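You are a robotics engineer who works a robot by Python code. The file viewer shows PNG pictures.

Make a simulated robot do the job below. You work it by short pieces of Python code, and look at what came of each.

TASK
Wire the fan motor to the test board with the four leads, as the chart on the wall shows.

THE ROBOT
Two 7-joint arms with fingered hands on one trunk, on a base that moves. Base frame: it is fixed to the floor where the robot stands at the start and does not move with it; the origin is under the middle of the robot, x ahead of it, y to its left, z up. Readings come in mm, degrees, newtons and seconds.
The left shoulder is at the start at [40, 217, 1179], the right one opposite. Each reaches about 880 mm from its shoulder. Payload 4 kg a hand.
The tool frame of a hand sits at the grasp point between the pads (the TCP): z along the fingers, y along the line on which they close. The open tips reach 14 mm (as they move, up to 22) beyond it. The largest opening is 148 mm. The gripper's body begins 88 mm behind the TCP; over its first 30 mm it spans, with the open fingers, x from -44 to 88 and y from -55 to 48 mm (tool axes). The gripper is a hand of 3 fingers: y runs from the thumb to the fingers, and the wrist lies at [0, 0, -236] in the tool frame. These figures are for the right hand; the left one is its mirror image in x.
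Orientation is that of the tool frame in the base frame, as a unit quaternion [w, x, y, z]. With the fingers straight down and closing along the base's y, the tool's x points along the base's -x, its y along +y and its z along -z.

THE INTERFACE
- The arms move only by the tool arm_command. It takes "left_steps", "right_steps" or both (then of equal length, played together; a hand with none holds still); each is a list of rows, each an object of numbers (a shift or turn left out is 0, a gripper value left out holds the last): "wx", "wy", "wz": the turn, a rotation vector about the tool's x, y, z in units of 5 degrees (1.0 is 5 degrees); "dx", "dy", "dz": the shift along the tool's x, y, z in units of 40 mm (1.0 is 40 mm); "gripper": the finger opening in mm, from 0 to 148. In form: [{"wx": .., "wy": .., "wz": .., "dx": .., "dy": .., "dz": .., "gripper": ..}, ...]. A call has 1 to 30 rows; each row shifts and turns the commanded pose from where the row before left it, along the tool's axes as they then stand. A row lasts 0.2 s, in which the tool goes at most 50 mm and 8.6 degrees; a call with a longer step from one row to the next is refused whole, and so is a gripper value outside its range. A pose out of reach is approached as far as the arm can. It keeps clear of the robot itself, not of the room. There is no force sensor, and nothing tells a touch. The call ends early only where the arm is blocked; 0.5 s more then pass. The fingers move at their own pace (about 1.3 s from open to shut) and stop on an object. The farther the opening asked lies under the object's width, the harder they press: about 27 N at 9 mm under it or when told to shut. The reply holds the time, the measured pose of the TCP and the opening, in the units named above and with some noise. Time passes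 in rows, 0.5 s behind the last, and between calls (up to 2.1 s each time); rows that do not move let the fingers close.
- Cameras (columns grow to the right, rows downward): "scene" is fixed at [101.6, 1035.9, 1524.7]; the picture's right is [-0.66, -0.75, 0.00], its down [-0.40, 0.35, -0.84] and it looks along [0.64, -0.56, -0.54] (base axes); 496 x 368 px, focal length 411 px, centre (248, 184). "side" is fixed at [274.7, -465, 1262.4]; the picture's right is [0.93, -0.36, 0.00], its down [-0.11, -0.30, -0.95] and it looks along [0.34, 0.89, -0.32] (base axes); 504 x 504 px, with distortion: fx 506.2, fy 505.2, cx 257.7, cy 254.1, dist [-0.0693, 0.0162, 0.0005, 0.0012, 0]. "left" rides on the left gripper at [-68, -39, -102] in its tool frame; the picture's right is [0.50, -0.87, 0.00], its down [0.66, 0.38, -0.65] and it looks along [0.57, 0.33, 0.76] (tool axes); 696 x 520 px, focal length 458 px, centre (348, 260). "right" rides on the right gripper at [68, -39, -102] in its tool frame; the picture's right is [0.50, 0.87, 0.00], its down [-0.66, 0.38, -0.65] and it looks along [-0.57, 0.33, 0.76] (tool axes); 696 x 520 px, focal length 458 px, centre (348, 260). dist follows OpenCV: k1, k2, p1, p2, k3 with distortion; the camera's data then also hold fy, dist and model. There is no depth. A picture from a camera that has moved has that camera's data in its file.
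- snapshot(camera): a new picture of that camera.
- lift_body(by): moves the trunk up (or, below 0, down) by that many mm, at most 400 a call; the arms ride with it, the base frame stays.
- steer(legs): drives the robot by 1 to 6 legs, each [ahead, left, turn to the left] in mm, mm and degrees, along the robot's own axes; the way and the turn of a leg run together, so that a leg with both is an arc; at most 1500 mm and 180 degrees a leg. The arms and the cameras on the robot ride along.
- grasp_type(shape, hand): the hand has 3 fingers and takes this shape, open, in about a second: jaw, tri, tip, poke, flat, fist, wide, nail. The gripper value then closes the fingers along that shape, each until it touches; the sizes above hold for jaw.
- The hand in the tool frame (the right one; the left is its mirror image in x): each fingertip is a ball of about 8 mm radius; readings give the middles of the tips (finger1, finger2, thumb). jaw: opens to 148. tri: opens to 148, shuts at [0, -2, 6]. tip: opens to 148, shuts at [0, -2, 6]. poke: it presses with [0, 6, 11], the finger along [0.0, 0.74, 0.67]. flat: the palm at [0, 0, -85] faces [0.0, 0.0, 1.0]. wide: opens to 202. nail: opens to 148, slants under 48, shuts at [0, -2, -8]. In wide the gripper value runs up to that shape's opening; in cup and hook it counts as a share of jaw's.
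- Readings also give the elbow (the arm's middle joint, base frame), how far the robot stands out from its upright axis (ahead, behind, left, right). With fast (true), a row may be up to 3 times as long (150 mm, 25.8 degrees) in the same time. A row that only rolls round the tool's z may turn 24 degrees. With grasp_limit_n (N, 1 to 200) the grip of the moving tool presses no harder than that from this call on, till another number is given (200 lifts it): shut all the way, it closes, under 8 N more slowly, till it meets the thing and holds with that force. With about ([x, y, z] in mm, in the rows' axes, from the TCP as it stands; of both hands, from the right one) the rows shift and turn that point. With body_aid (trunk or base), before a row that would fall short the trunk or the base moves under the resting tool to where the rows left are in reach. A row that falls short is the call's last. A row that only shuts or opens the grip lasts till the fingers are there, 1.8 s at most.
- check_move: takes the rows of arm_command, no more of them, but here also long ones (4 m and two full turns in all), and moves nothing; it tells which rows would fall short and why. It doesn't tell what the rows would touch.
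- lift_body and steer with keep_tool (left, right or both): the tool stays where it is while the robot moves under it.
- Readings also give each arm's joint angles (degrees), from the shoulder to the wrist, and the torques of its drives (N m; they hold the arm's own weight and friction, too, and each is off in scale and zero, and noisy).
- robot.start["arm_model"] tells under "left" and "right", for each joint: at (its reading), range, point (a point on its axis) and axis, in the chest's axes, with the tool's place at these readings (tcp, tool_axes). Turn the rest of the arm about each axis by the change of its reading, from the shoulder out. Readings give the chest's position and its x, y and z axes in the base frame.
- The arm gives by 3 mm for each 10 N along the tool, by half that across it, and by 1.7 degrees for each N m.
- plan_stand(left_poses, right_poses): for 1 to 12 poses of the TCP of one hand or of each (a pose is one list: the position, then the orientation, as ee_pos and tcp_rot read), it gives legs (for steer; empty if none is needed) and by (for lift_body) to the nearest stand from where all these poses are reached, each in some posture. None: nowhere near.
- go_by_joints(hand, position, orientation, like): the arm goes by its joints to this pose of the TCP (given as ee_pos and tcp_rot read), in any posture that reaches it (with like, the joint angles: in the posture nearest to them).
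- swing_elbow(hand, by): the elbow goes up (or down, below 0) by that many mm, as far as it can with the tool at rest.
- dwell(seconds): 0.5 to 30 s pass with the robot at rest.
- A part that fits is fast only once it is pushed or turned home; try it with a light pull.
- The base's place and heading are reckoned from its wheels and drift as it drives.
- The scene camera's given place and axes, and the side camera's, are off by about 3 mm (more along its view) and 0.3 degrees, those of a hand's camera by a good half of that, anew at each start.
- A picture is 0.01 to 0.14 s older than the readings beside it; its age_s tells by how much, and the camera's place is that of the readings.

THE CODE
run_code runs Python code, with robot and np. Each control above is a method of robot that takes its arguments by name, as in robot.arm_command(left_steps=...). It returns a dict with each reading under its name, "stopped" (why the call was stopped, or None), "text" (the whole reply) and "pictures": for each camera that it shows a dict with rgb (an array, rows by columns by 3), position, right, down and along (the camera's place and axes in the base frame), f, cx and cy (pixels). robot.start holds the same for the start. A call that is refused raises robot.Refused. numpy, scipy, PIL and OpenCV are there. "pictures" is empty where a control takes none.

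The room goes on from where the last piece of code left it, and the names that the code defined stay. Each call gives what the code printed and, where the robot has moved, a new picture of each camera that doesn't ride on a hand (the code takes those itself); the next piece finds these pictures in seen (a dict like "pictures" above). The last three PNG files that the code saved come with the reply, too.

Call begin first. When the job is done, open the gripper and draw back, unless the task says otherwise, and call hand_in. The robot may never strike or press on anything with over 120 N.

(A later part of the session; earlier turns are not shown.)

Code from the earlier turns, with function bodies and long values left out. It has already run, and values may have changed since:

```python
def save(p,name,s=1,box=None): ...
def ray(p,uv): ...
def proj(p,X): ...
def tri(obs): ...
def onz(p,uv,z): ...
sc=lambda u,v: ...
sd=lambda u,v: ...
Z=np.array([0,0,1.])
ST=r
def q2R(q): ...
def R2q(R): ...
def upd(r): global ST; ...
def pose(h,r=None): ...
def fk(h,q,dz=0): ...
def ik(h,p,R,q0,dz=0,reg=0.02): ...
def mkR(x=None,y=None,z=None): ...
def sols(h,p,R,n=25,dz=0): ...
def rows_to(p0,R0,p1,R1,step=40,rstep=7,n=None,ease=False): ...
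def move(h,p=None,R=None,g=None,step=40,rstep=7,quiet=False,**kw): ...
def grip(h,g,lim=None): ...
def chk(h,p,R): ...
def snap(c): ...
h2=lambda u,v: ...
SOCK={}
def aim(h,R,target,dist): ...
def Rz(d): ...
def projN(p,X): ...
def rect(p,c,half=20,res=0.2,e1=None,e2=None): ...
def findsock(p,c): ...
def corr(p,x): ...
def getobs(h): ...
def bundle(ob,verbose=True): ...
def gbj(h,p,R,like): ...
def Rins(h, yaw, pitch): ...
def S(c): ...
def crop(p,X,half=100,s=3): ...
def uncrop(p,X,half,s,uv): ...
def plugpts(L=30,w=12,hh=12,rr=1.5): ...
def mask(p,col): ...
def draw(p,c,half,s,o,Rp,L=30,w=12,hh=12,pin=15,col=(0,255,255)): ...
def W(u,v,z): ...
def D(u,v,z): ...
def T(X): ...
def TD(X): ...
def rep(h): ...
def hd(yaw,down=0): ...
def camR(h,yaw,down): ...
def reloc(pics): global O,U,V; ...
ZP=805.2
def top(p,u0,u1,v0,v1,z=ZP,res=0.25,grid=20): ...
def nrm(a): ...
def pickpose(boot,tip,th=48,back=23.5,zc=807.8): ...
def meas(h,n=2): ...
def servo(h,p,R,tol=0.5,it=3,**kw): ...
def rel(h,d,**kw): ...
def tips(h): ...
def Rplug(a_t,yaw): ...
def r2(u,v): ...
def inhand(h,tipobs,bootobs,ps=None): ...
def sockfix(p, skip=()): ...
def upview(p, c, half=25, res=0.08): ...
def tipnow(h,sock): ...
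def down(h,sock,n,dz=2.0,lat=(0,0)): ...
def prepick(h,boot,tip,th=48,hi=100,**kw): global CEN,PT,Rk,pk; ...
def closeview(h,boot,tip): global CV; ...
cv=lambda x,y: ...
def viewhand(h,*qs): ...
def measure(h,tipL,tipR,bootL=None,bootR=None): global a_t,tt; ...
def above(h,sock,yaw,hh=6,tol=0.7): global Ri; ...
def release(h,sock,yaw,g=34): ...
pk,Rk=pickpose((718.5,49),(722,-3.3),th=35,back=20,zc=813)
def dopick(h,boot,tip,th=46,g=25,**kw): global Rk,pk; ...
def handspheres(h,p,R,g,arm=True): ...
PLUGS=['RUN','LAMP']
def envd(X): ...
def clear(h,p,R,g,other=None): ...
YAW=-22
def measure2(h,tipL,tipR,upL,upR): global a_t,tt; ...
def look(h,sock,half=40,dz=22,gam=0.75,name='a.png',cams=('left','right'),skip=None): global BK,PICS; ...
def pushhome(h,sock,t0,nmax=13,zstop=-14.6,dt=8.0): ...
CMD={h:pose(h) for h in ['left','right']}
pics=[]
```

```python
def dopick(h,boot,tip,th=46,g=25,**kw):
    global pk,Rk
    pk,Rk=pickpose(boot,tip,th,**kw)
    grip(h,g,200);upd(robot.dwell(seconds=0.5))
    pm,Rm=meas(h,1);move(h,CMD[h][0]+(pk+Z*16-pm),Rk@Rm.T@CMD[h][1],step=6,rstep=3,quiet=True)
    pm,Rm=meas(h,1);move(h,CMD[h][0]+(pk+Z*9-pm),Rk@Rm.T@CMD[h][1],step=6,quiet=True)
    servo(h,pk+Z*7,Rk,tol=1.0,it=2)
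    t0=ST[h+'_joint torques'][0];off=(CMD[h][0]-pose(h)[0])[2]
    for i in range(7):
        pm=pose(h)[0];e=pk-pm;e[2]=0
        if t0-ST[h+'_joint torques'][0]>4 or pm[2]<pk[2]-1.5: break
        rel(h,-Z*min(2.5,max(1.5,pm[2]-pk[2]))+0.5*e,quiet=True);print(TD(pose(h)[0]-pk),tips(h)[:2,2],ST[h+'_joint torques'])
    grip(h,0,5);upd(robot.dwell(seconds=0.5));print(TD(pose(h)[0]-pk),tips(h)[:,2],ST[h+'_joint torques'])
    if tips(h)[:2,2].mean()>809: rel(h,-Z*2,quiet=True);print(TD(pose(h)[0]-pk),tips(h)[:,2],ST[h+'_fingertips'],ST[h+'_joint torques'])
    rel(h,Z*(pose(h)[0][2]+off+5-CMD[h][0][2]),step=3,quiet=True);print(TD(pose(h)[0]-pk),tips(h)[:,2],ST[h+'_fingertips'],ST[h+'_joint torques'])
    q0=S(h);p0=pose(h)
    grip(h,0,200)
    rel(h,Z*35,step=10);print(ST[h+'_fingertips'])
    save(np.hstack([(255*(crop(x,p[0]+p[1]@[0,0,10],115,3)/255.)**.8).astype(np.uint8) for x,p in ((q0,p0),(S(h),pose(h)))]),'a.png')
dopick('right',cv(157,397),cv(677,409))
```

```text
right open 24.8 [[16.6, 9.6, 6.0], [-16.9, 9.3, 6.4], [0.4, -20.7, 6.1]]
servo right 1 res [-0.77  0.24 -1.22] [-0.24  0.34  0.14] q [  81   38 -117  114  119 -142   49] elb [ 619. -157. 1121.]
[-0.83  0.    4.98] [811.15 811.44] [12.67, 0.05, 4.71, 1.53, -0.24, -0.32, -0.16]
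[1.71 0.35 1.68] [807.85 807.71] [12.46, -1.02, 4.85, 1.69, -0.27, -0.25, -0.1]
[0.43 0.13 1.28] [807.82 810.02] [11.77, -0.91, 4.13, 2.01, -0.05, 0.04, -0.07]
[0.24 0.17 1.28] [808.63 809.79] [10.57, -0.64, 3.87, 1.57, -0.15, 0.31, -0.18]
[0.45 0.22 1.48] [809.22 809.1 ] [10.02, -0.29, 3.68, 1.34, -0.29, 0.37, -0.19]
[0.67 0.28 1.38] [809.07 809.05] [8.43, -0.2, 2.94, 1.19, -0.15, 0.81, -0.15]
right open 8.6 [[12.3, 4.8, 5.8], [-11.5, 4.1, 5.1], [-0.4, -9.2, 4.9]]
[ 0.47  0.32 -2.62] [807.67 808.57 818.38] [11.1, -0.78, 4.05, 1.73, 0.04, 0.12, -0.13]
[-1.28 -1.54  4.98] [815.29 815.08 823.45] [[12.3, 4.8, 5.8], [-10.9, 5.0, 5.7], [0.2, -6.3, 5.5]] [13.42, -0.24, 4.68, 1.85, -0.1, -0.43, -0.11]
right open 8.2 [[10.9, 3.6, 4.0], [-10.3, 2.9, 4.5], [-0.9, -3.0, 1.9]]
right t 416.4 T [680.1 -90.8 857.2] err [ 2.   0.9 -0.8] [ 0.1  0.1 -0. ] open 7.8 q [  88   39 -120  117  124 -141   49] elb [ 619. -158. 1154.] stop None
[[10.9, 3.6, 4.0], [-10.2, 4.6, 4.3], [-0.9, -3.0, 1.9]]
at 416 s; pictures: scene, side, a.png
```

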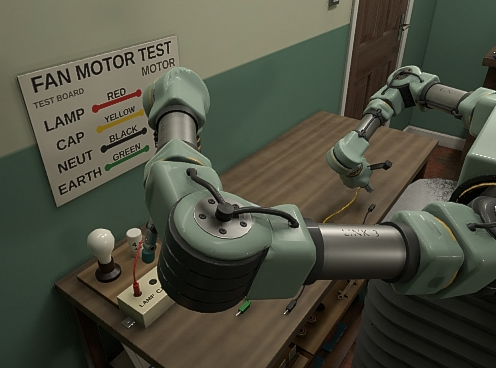

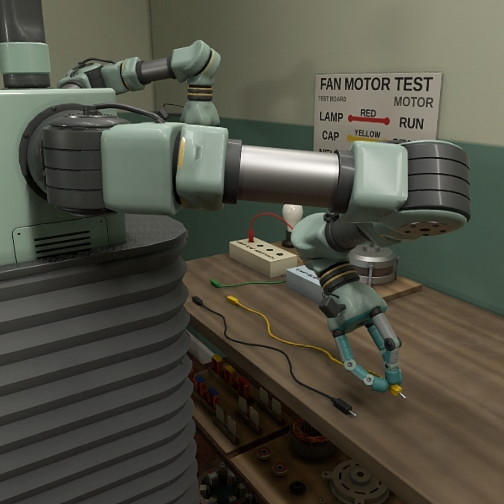

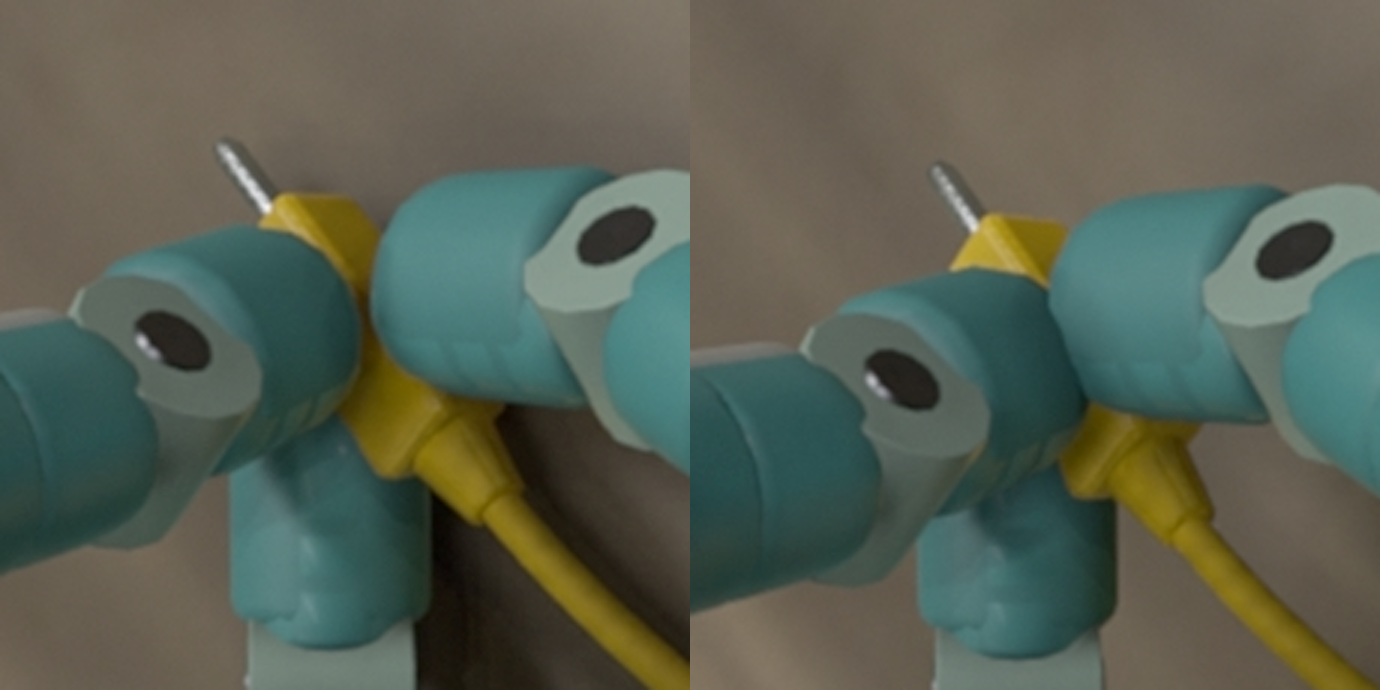

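```python
tt=np.array([0.5,-13,38.]);a_t=nrm([0,-.555,.83]);YAW=-22;Ri=Rplug(a_t,YAW)
clear('right',SOCK['START']-Z*14-Ri@tt,Ri,16)
move('right',W(720,20,900),Rk,step=25)
move('right',W(770,160,930),Rplug(a_t,70),step=25,rstep=7)
move('right',W(820,320,935),Rplug(a_t,-10),step=20,rstep=6)
move('right',SOCK['START']+Z*35+D(-30,0,0)-Ri@tt,Ri,step=15,rstep=5)
move('right',SOCK['START']+Z*22-Ri@tt,Ri,step=10)
print(ST['right_fingertips'])
R=camR('left',-90,30);p=aim('left',R,SOCK['START']+Z*20,350);clear('left',p,R,110,('right',*pose('right'),16))
move('left',p+D(-30,40,60),R,g=110);move('left',p+Z*8,R);upd(robot.dwell(seconds=0.5))
look('right','START',half=40,dz=42);save(PICS[0]['rgb'][::-1,::-1],'b.png',2)
```

```text
right [893. 357. 869.] {'table': (45.5, 'f-90'), 'box1': (0.8, 'f-90'), 'RUN': (44.8, 'f150'), 'BODY': (3.3, 'f150')}
right t 418.3 T [721.7  22.  899.8] err [ 1.7  2.  -0.2] [-0.1  0.   0. ] open 6.7 q [  94   20 -119  106  137 -139   50] elb [ 676.  -51. 1198.] stop None
right t 421.3 T [770.1 162.5 929. ] err [ 0.1  2.5 -1. ] [-0.2  0.  -0.1] open 6.7 q [ 60  44 -59 114 103 -87  18] elb [ 572. -188. 1057.] stop None
right t 425.2 T [821.2 322.  933.7] err [ 1.2  2.  -1.3] [-0.2 -0.1 -0.1] open 6.8 q [  76    2  -83   97   91 -131  145] elb [ 677.   62. 1105.] stop None
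right t 427.5 T [864.9 359.5 919.5] err [1.9 2.9 1.5] [ 0.  -0.1  0.2] open 5.6 q [  76   -9  -82   73   84 -126  142] elb [ 664.  136. 1101.] stop None
right t 428.8 T [895.5 358.4 904.5] err [ 2.5  1.8 -0.5] [-0.1 -0.1  0.1] open 5.6 q [  75  -11  -82   64   77 -117  132] elb [ 662.  148. 1096.] stop None
[[9.7, 0.4, 2.6], [-10.6, -2.3, 3.1], [-0.3, 3.4, -1.1]]
left [903. 549. 969.] {'bulb': (33.5, 'f-90'), 'other': (43.5, 'f30/cam')}
left t 430.9 T [ 875.4  589.  1026.7] err [ 2.4  0.5 -2.2] [-0.2  0.3  0.1] open 107.4 q [  88   44  -70   62  141 -123  -87] elb [ 601.  712. 1185.] stop None
left t 431.9 T [903.  548.9 973.4] err [ 0.1  0.4 -3.5] [0.  0.2 0.2] open 107.7 q [  82   37  -68   56  132 -116  -91] elb [ 624.  677. 1156.] stop None
fix ['START', 'EARTH', 'NEUT'] [ 1.72 -1.02 -1.71  0.    0.08  0.14] chi 26.1
fix ['START'] [ 0.8  -1.17 -0.23  0.1   0.06  0.03] chi 7.2
at 432 s; pictures: scene, side, a.png, b.png
```

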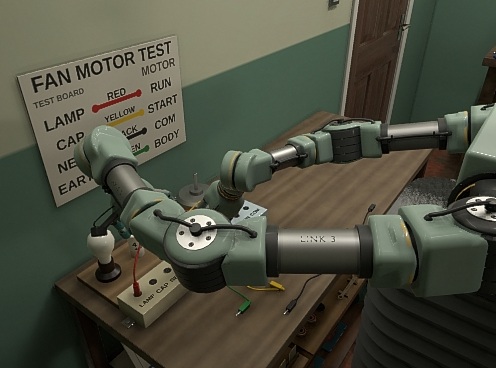

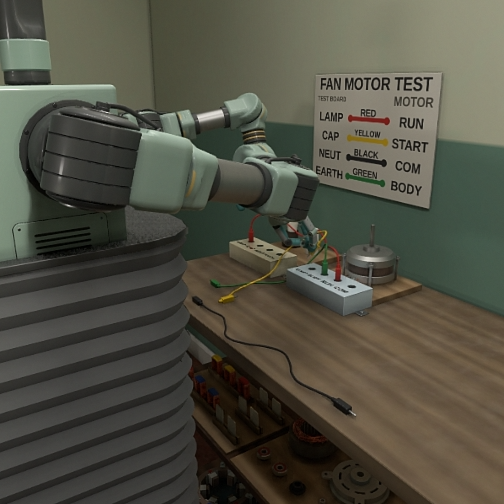

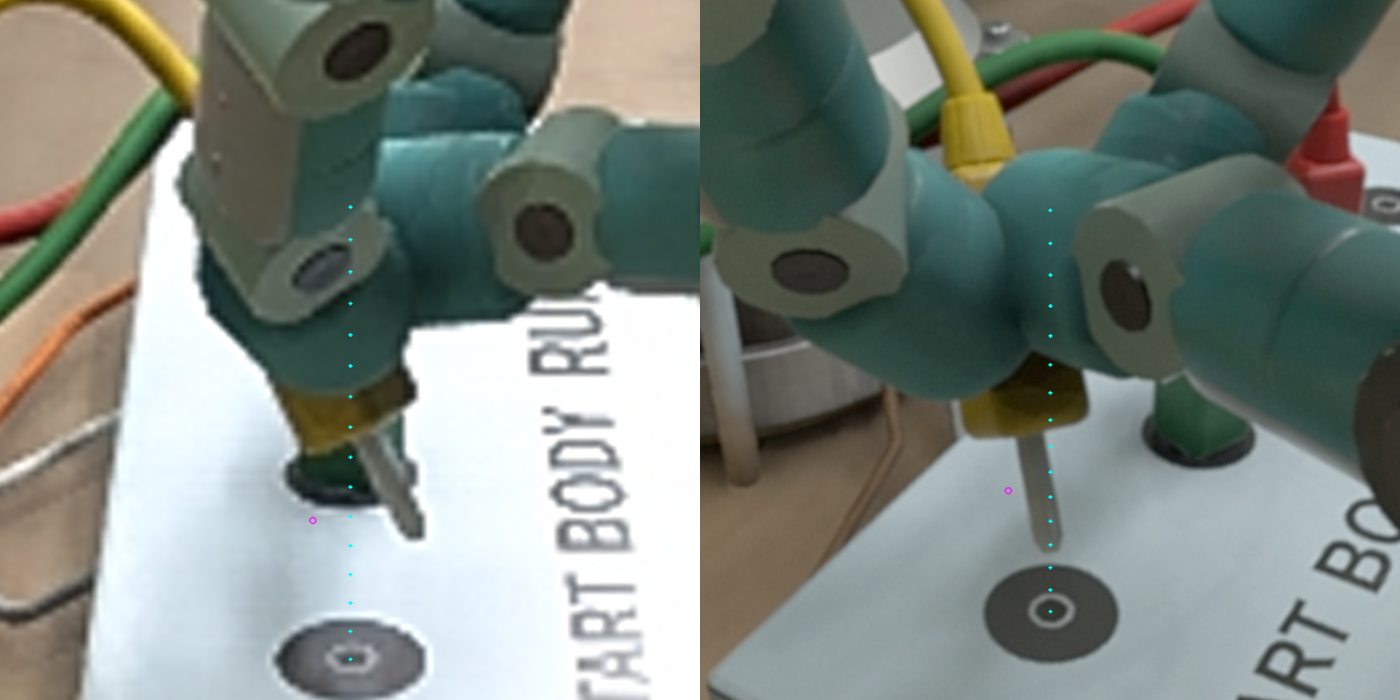

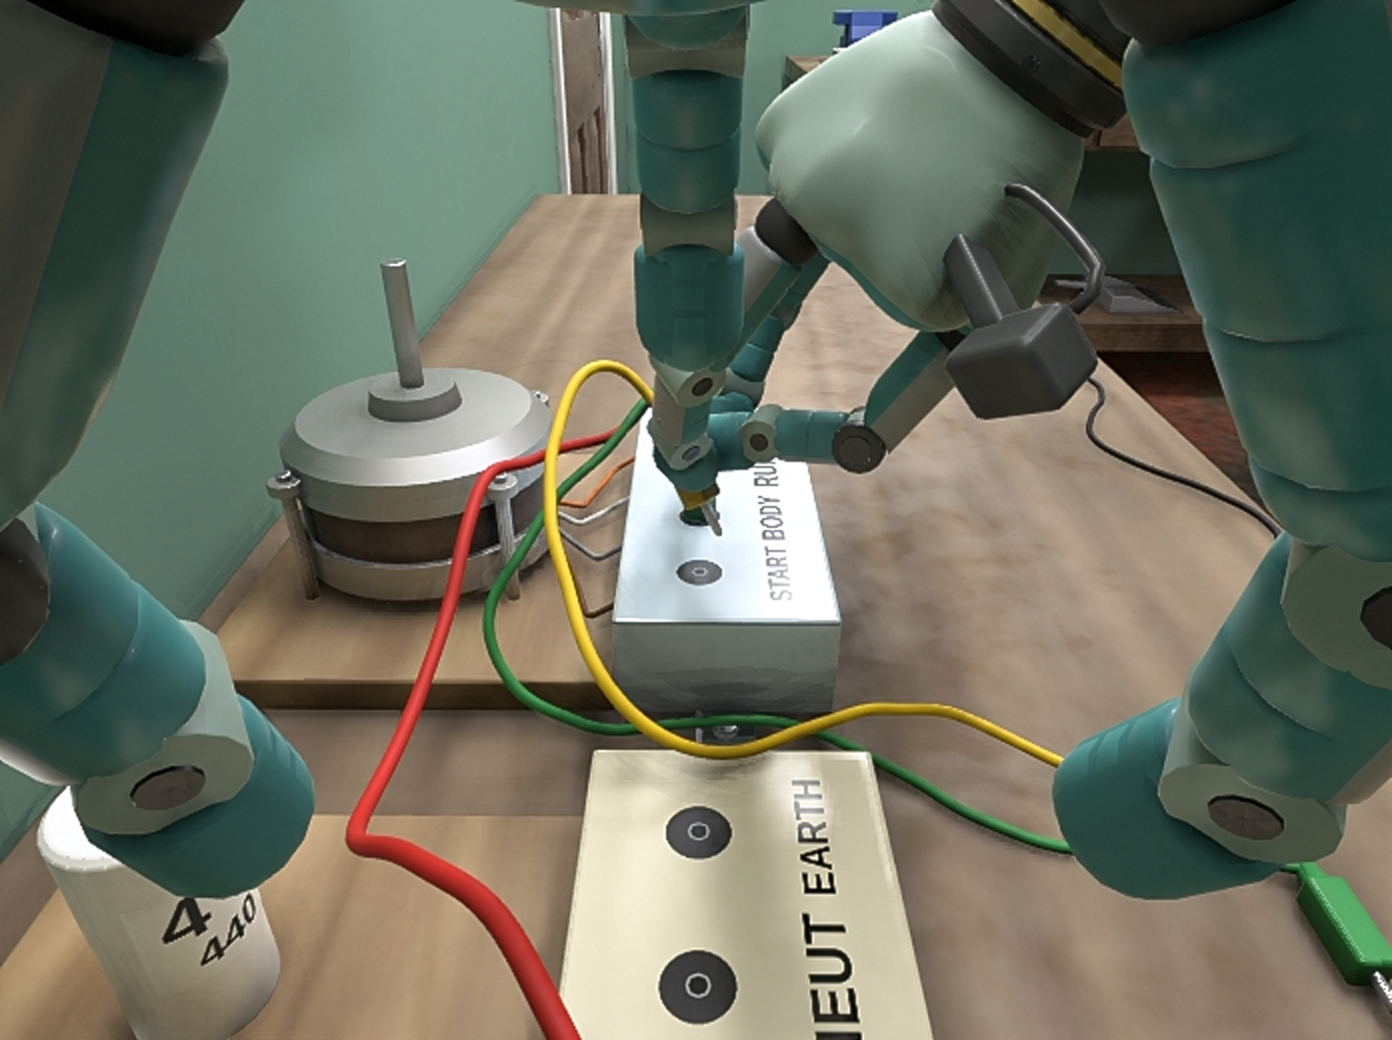

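```python
measure2('right',(417,536),(1047,550),(372,440),(972,98))
print(ST['right_fingertips'])
for yaw in [-22,-10,0,10]:
    Ri=Rplug(a_t,yaw);pi=SOCK['START']-Z*7-Ri@tt;print(yaw,ik('right',pi,Ri,ST['right_joint angles'])[0].round());clear('right',pi,Ri,0,('left',*pose('left'),110))
```

```text
tip [895.22 366.21 869.31] [0.04 0.04] [  5.63 -23.06  26.43] axis [ 19.84 -90.19  38.38] tilt [-24.28  21.95 -47.04]
[[9.7, 0.4, 2.6], [-9.1, -3.1, 3.1], [-0.3, 3.4, -1.1]]
-22 [  68.  -17. -105.   62.   53. -122.  142.]
right [888. 358. 869.] {'table': (28.7, 'f-90'), 'box1': (-9.5, 'f-90'), 'box2': (31.2, 'cam'), 'BODY': (19.5, 'f150')}
-10 [  70.   -9. -108.   77.   46. -115.  137.]
right [888. 355. 869.] {'table': (28.7, 'f-90'), 'box1': (-9.5, 'f-90'), 'box2': (52.5, 'cam'), 'RUN': (56.3, 'f150'), 'BODY': (14.6, 'f150')}
0 [  72.   -3. -111.   86.   39. -105.  132.]
right [887. 353. 869.] {'table': (28.7, 'f-90'), 'box1': (-9.5, 'f-90'), 'RUN': (51.5, 'f150'), 'BODY': (10.9, 'f150')}
10 [  75.    2. -114.   91.   30.  -93.  126.]
right [888. 350. 869.] {'table': (28.7, 'f-90'), 'box1': (-9.5, 'f-90'), 'RUN': (46.3, 'f150'), 'BODY': (7.9, 'f150')}
at 433 s; pictures: scene, side
```

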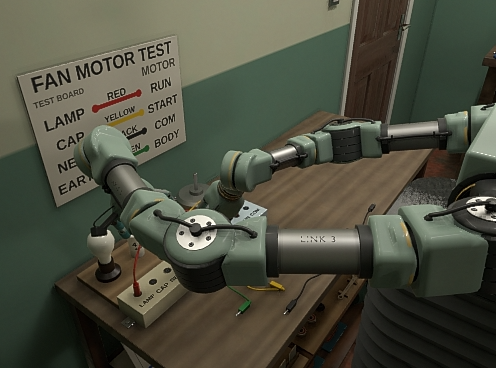

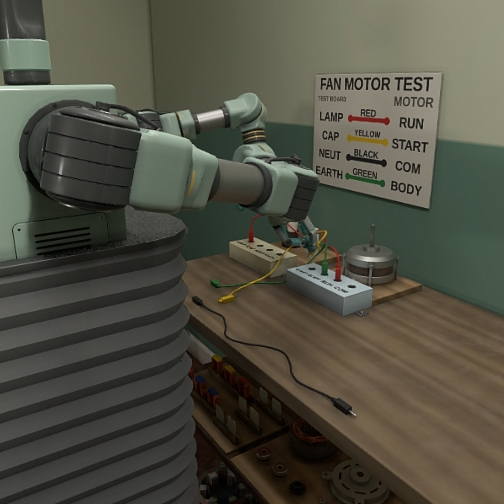

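```python
a0_=nrm([0,-.555,.83])
move('right',W(800,330,905),Rplug(a0_,0),step=25,rstep=7)
print(ST['right_fingertips'])
move('right',W(770,200,880),Rplug(a0_,70),step=25,rstep=8)
print(ST['right_fingertips'])
pk,Rk=pickpose((770,100),(770,49),th=30)
move('right',pk+Z*22,Rk,step=25,rstep=8)
print(ST['right_fingertips'],ST['right_opening'])
q=S('right');save(q,'a.png',1.5);save(S('side'),'b.png',3,(180,200,440,420))
```

```text
right t 434.8 T [800.5 332.4 904.4] err [ 0.5  2.4 -0.6] [-0.3  0.1  0.1] open 5.5 q [  72    4  -85  103   82 -125  135] elb [ 670.   51. 1073.] stop None
[[9.7, 0.4, 2.6], [-9.1, -3.1, 3.1], [-0.3, 3.4, -1.1]]
right t 437.5 T [771.7 199.3 880.1] err [ 1.7 -0.7  0.1] [-0.1 -0.1  0. ] open 0.0 q [ 63  40 -72 113  93 -75  18] elb [ 586. -169. 1053.] stop None
[[-2.3, 1.1, 1.7], [2.4, -12.7, -2.5], [0.3, 21.4, -12.3]]
right t 440.3 T [771.   82.3 838.2] err [ 1.   0.2 -0.8] [-0.3  0.1 -0.2] open 0.0 q [  86   19 -110   93  120 -123   29] elb [ 674.  -44. 1146.] stop None
[[8.0, -2.4, 7.5], [-7.7, -2.8, 5.8], [-0.2, 8.0, -0.9]] 0.0
at 442 s; pictures: scene, side, a.png, b.png
```

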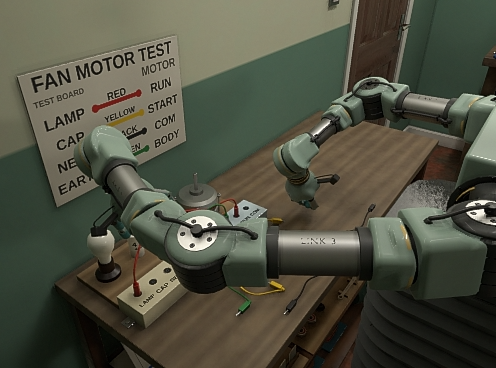

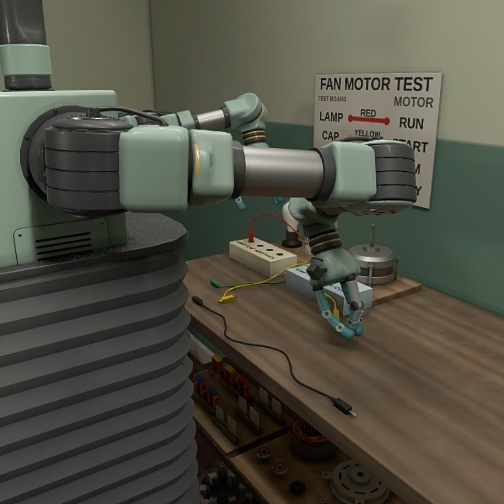

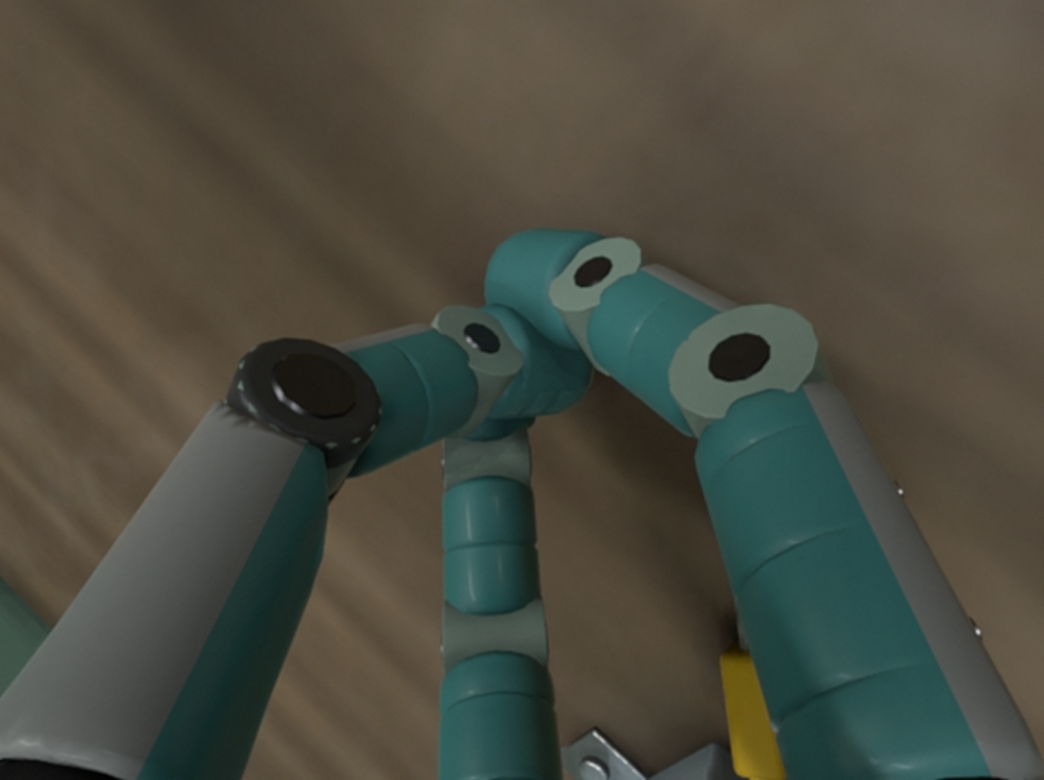

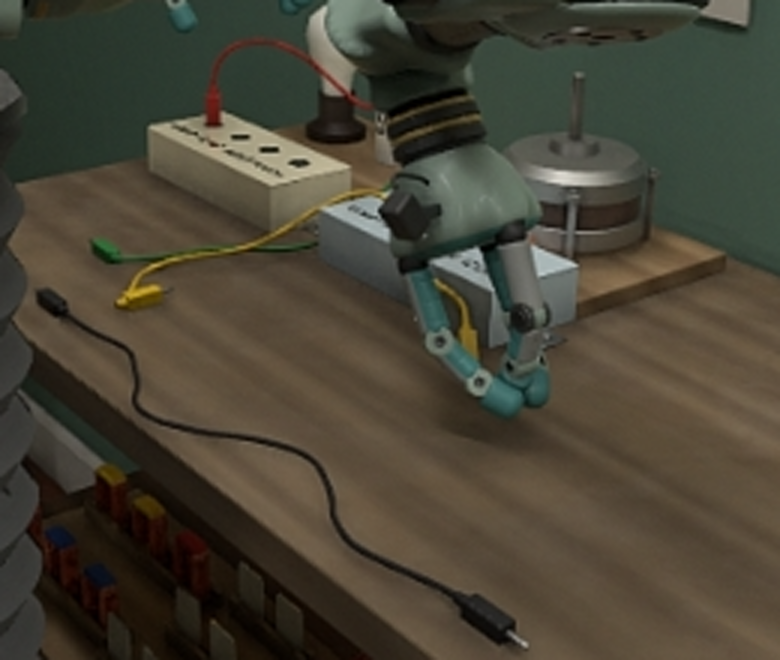

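```python
grip('right',60)
rel('right',D(-20,-40,130),step=25)
move('right',W(700,0,1040),camR('right',20,55),g=148)
l1=S('left')
rel('left',D(-30,20,70))
R=camR('left',-40,60);move('left',aim('left',R,W(820,330,830),420),R,g=148);upd(robot.dwell(seconds=0.5));t2=S('left')
save(top(t2,590,1060,100,620,res=0.42),'a.png');save(l1['rgb'][::-1,::-1],'b.png',2)
```

```text
right open 58.5 [[33.0, 19.1, 5.6], [-32.0, 17.6, 6.6], [0.1, -37.9, 5.5]]
right t 446.9 T [750.9  45.7 968.9] err [ 0.9  3.7 -0.1] [-0.1 -0.3 -0.1] open 58.2 q [ 104   26 -111  106  137 -128   33] elb [ 652.  -91. 1252.] stop None
right t 448.9 T [ 700.5    0.  1040.4] err [0.5 0.  0.4] [-0.1 -0.   0.1] open 146.8 q [ 110   52  -98  113  148 -119   22] elb [ 560. -219. 1259.] stop None
left t 450.6 T [ 875.   567.6 1047.2] err [ 2.  -1.   0.3] [ 0.1  0.1 -0.1] open 107.7 q [  91   42  -70   63  144 -126  -82] elb [ 606.  705. 1190.] stop None
left t 453.8 T [ 704.1  427.2 1076.9] err [ 0.3 -0.6 -2.1] [-0.   0.1  0.1] open 147.9 q [ 118   32 -104  106  156 -116    8] elb [ 611.  650. 1322.] stop None
at 454 s; pictures: scene, side, a.png, b.png
```

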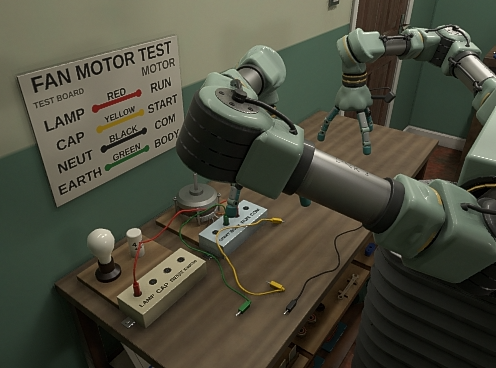

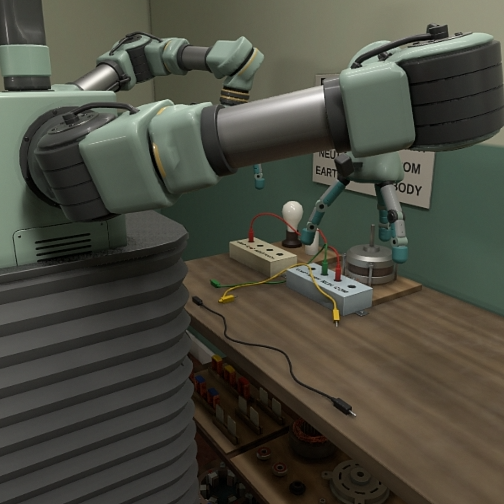

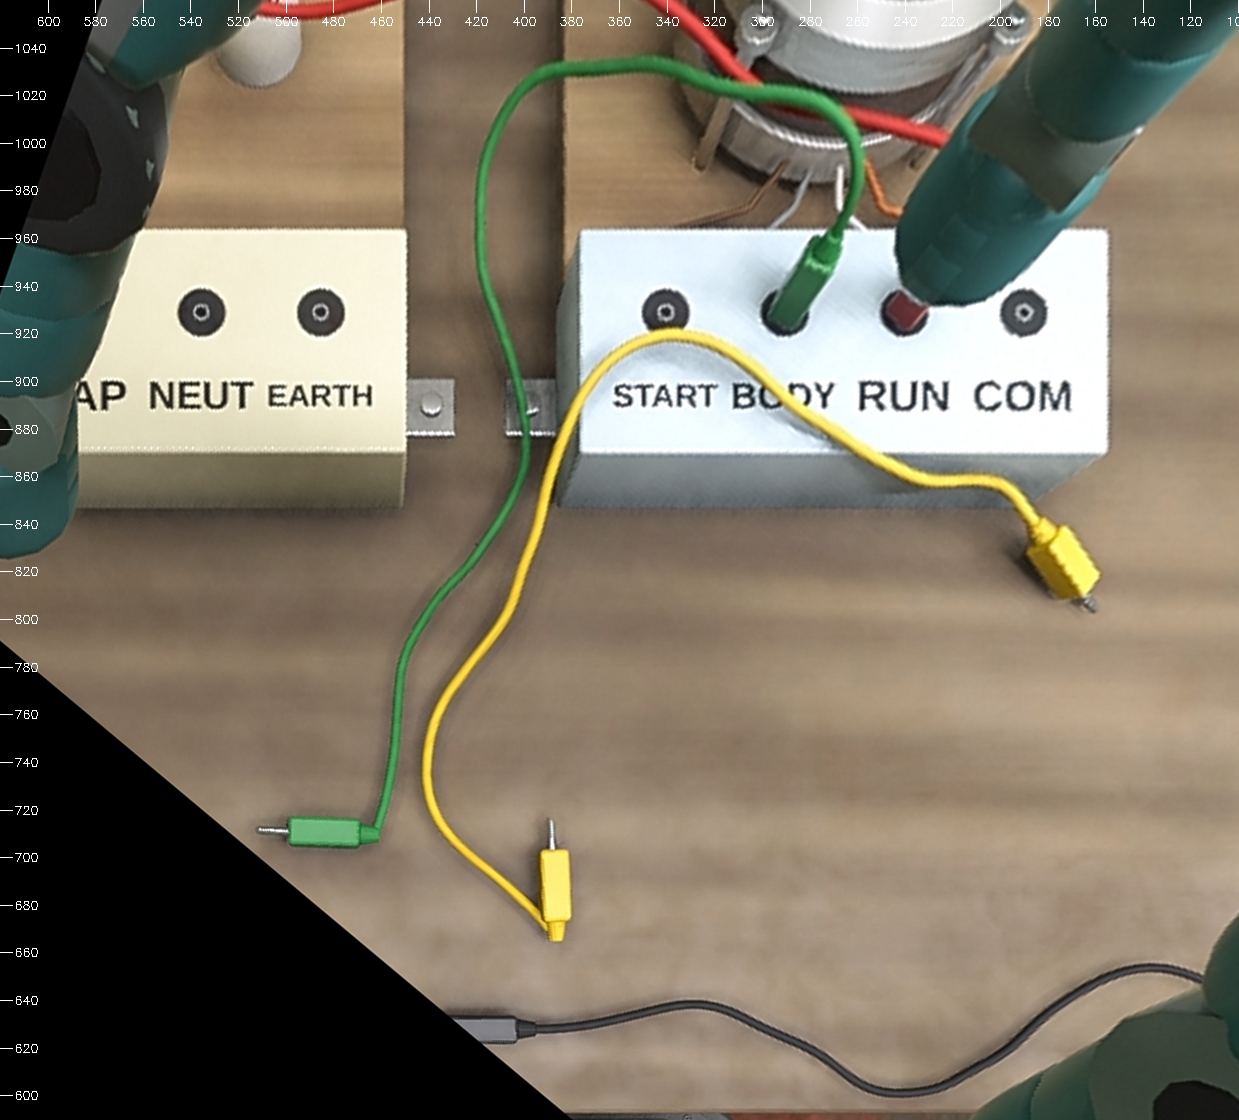

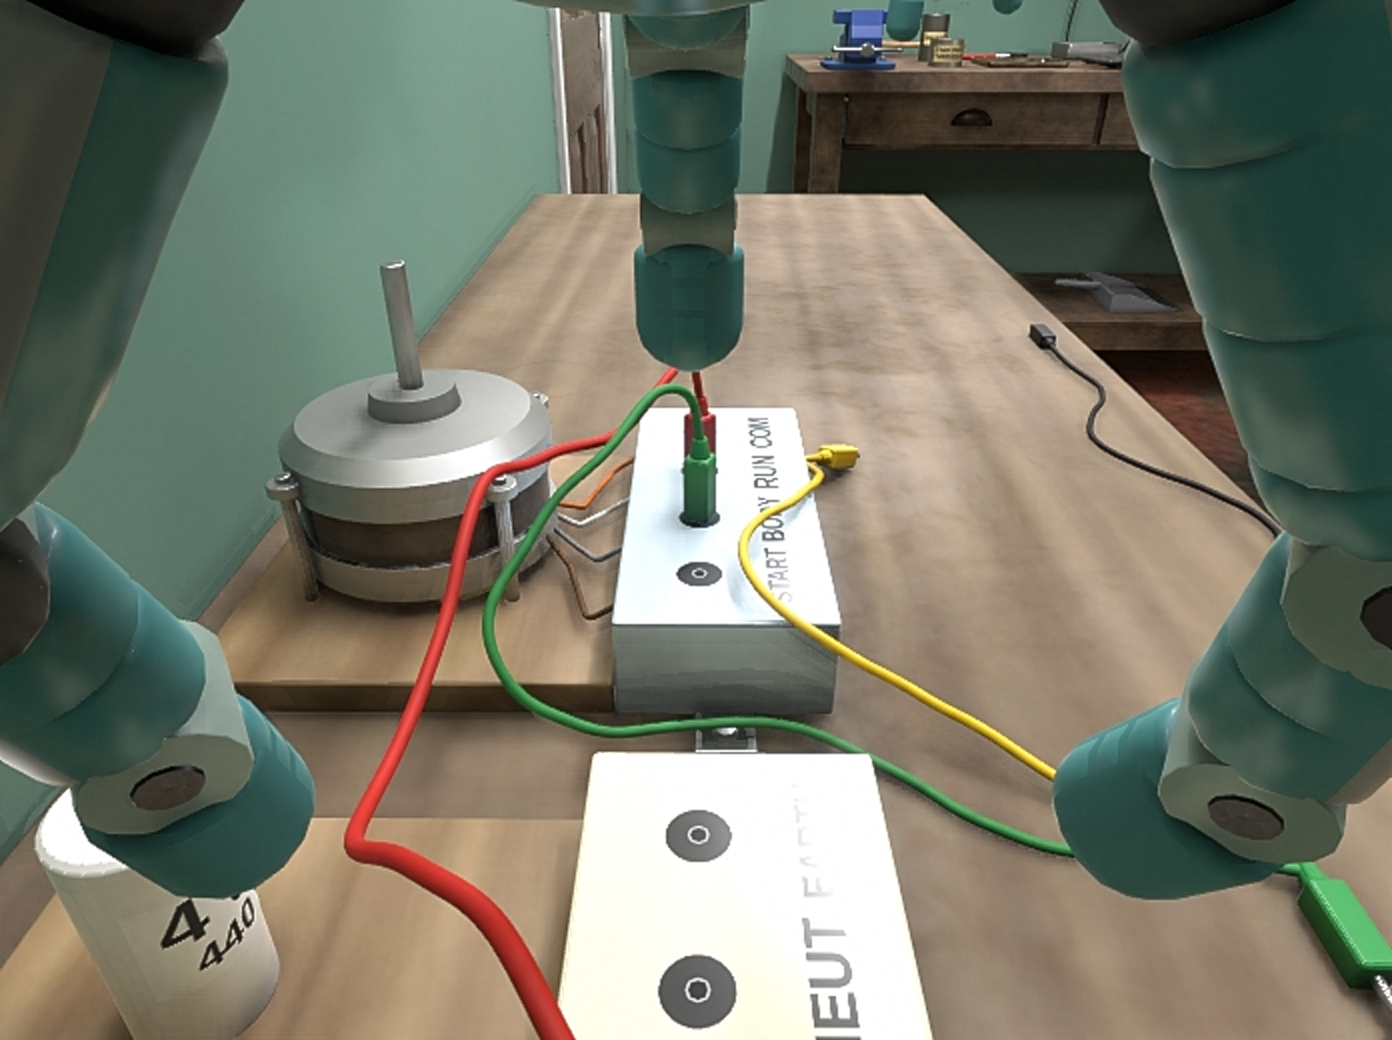

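```python
move('left',W(740,620,1080),camR('left',-40,52))
F2=np.array([-71,41,6.])
Rd=camR('right',10,75)
clear('right',W(821,172,819)-Rd@F2,Rd,148)
move('right',W(800,150,930)-Rd@F2,Rd)
move('right',W(821,165,870)-Rd@F2,Rd,step=15);upd(robot.dwell(seconds=0.5))
q=closeview('right',(838,187),(803,162));save(q,'b.png',2);print(tips('right'))
```

```text
left t 456.7 T [ 741.1  623.8 1076.5] err [ 1.1  3.8 -3.5] [ 0.1  0.3 -0. ] open 147.9 q [ 116   58 -102   99  149 -126  -15] elb [ 520.  771. 1269.] stop None
right [751. 160. 860.] {'table': (10.0, 'f150'), 'box1': (12.4, 'f150')}
right t 458.5 T [731.5 138.6 971.1] err [1.7 1.  0.2] [-0.1 -0.1  0.1] open 146.8 q [ 100   23 -106   85  160 -118   29] elb [ 663.  -66. 1233.] stop None
right t 460.1 T [751.9 154.9 910.2] err [ 1.1  2.3 -0.7] [-0.1 -0.1  0.1] open 146.8 q [  92   18 -105   77  152 -116   24] elb [ 676.  -42. 1188.] stop None
[[700.32 217.75 922.06]
 [821.67 167.55 869.35]
 [725.54  78.39 922.99]]
at 461 s; pictures: scene, side, a.png, b.png
```

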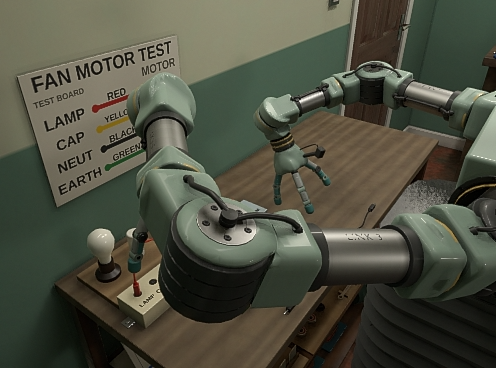

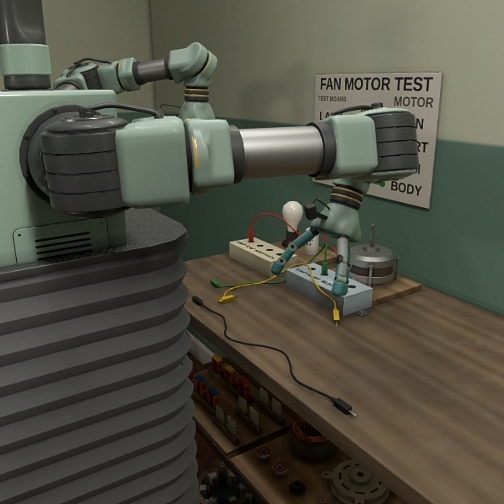

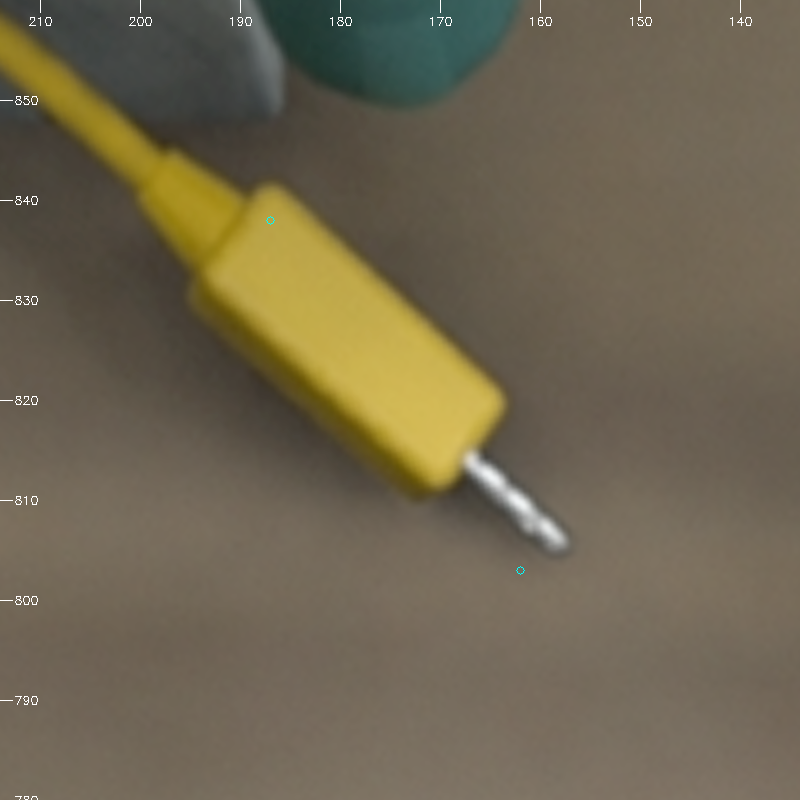

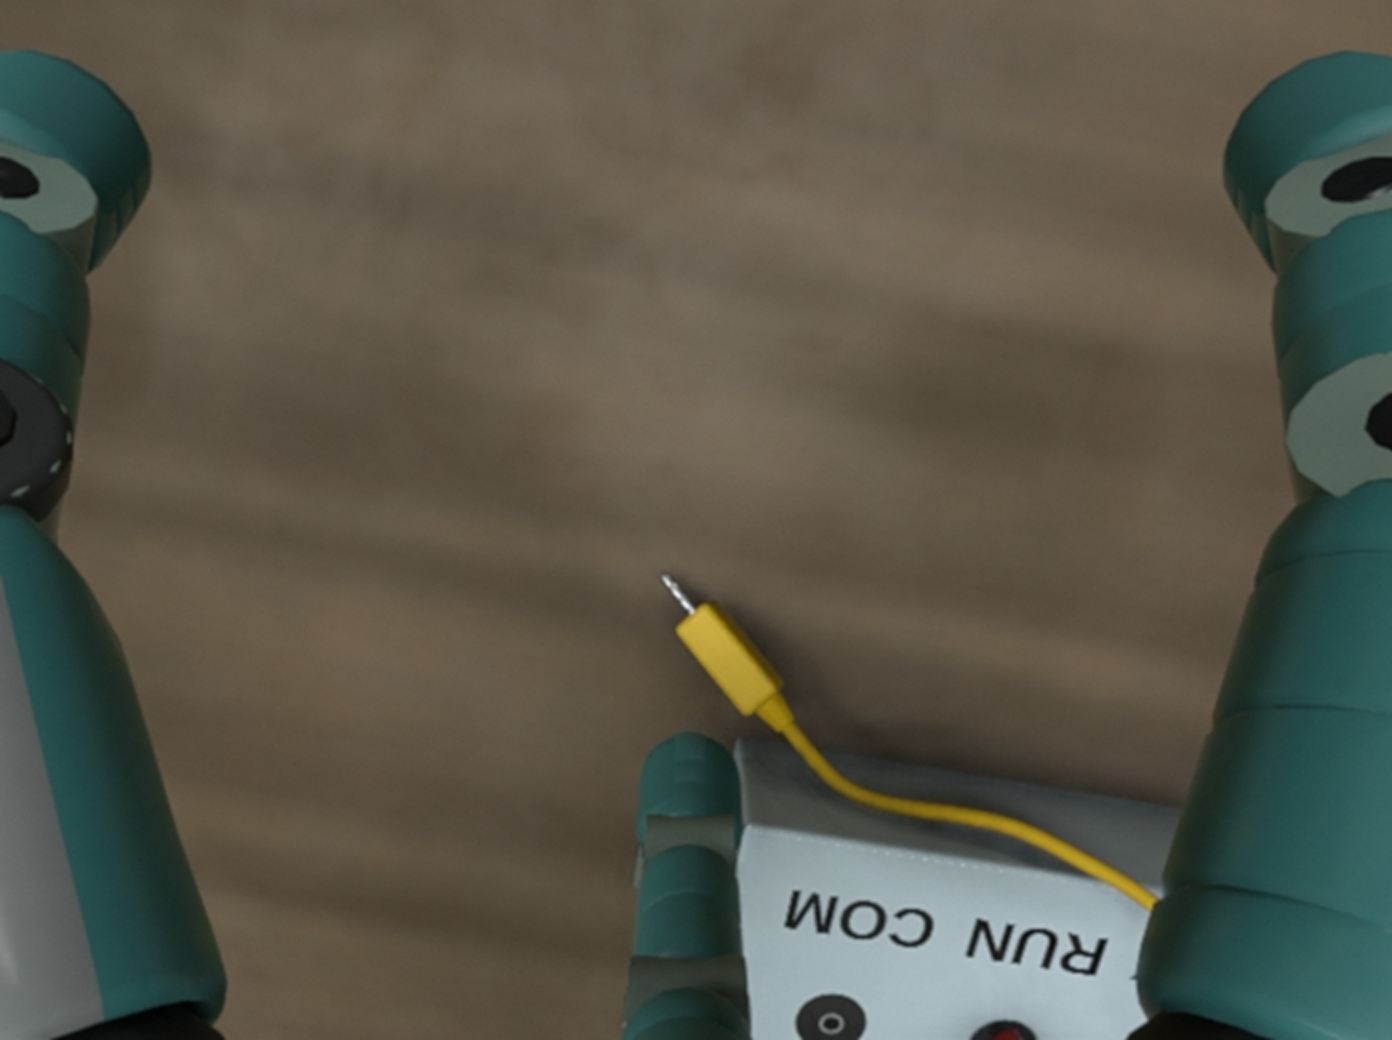

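```python
tp=lambda x,y:(t2,projN(t2,W(1060-y*.42,620-x*.42,ZP)))
cq=lambda x,y:(q,projN(q,W(*cv(x,y),805.0)))
A,e1=tri([tp(1092,606),cq(562,547)]);Bq,e2=tri([tp(1036,520),cq(155,172)]);print(T(A),e1,T(Bq),e2)
c=A+(Bq-A)*0.5;c[2]=819;print(T(c))
F2=np.array(ST['right_fingertips'][1])
servo('right',c+Z*14-Rd@F2,Rd,tol=1,it=2,step=10)
t0=ST['right_joint torques'][0]
for i in range(10):
    e=c-(pose('right')[0]+pose('right')[1]@F2);e[2]=0
    rel('right',-Z*2.2+e*.5,quiet=True);print(tips('right')[1],ST['right_joint torques'])
    if t0-ST['right_joint torques'][0]>2.2: break
q=S('right');save(crop(q,c,120,3),'a.png');save(S('side'),'b.png',6,(290,260,400,350))
```

```text
[806.96 157.9  800.74] [0.21 0.21] [834.9  195.5  820.04] [0.31 0.31]
[820.93 176.7  819.  ]
servo right 1 res [0.4  0.06 0.02] [-0.17 -0.09  0.02] q [  88   17 -105   74  148 -113   23] elb [ 676.  -31. 1161.]
[820.45 177.64 830.32] [16.94, -1.94, 6.02, 0.37, 0.08, 0.01, -0.09]
[819.96 177.73 829.73] [16.79, -0.95, 5.6, 0.09, 0.07, 0.05, -0.2]
[822.08 177.31 827.23] [16.88, -2.29, 6.07, -0.1, 0.05, -0.12, -0.11]
[821.41 175.66 823.55] [16.54, -1.12, 5.74, 0.73, 0.04, 0.03, -0.1]
[821.43 176.17 822.25] [17.02, -1.86, 5.32, 0.09, 0.23, -0.1, -0.12]
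[820.65 177.27 820.35] [16.69, -1.88, 5.55, 0.74, 0.08, 0.1, -0.07]
[821.47 178.71 821.02] [15.11, -1.12, 4.85, 0.79, 0.0, 0.07, -0.1]
at 471 s; pictures: scene, side, a.png, b.png
```

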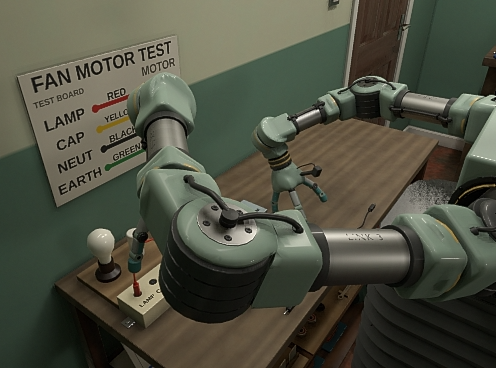

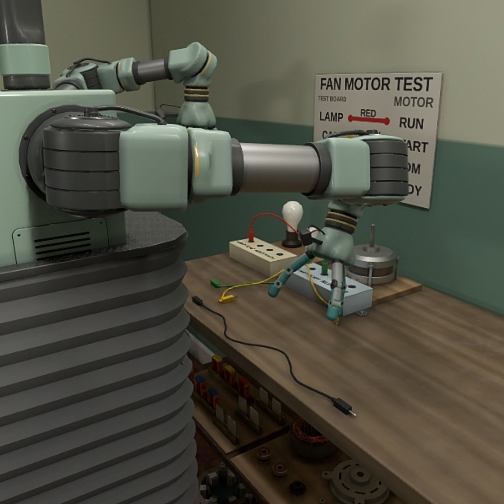

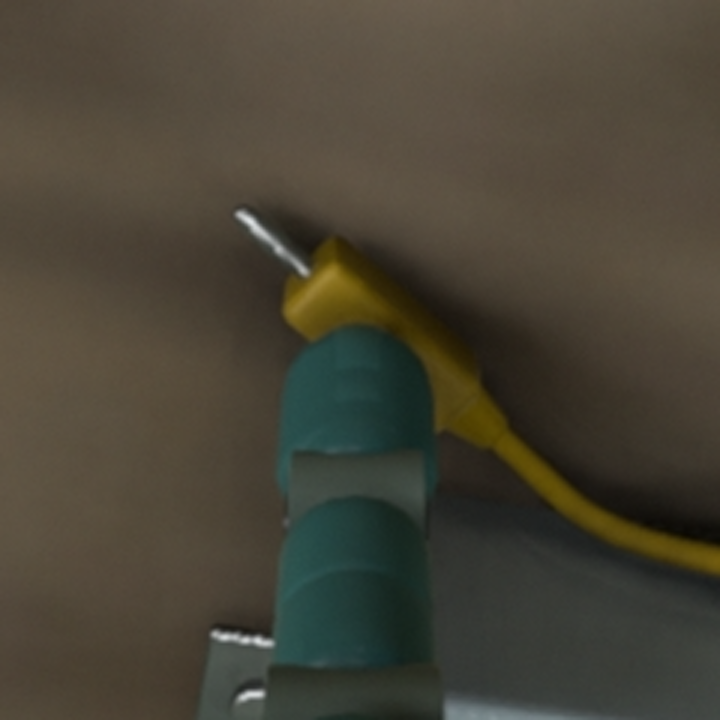

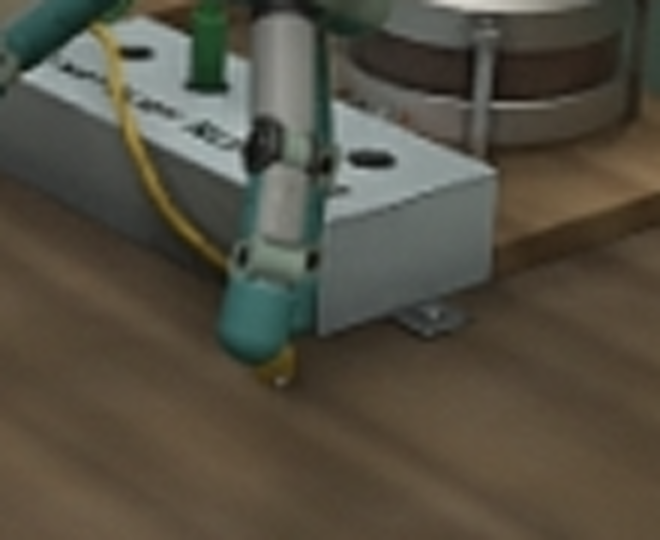

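```python
def drag(h,F,yaw,dist,dyaw=0,dz=0):
    p,R=CMD[h];X=p+R@F+hd(yaw)*dist+Z*dz;R2=Rz(dyaw)@R
    move(h,X-R2@F,R2,step=4,rstep=2,quiet=True);print(tips(h)[1],ST[h+'_joint torques'])
    q=S(h);pp,RR=pose(h);return crop(q,pp+RR@F,100,2.2)
ims=[drag('right',F2,-128,25,0,-0.7),drag('right',F2,-126,30,5),drag('right',F2,-118,30,10)]
save(np.hstack(ims),'a.png')
```

```text
[806.52 156.56 816.45] [17.25, -1.83, 5.71, 0.17, 0.26, -0.13, -0.11]
[789.34 131.74 817.17] [15.83, -1.1, 5.82, 0.8, 0.09, -0.13, -0.16]
[774.7  106.15 817.25] [15.7, -2.07, 5.71, 0.45, 0.13, -0.15, -0.17]
at 477 s; pictures: scene, side, a.png
```

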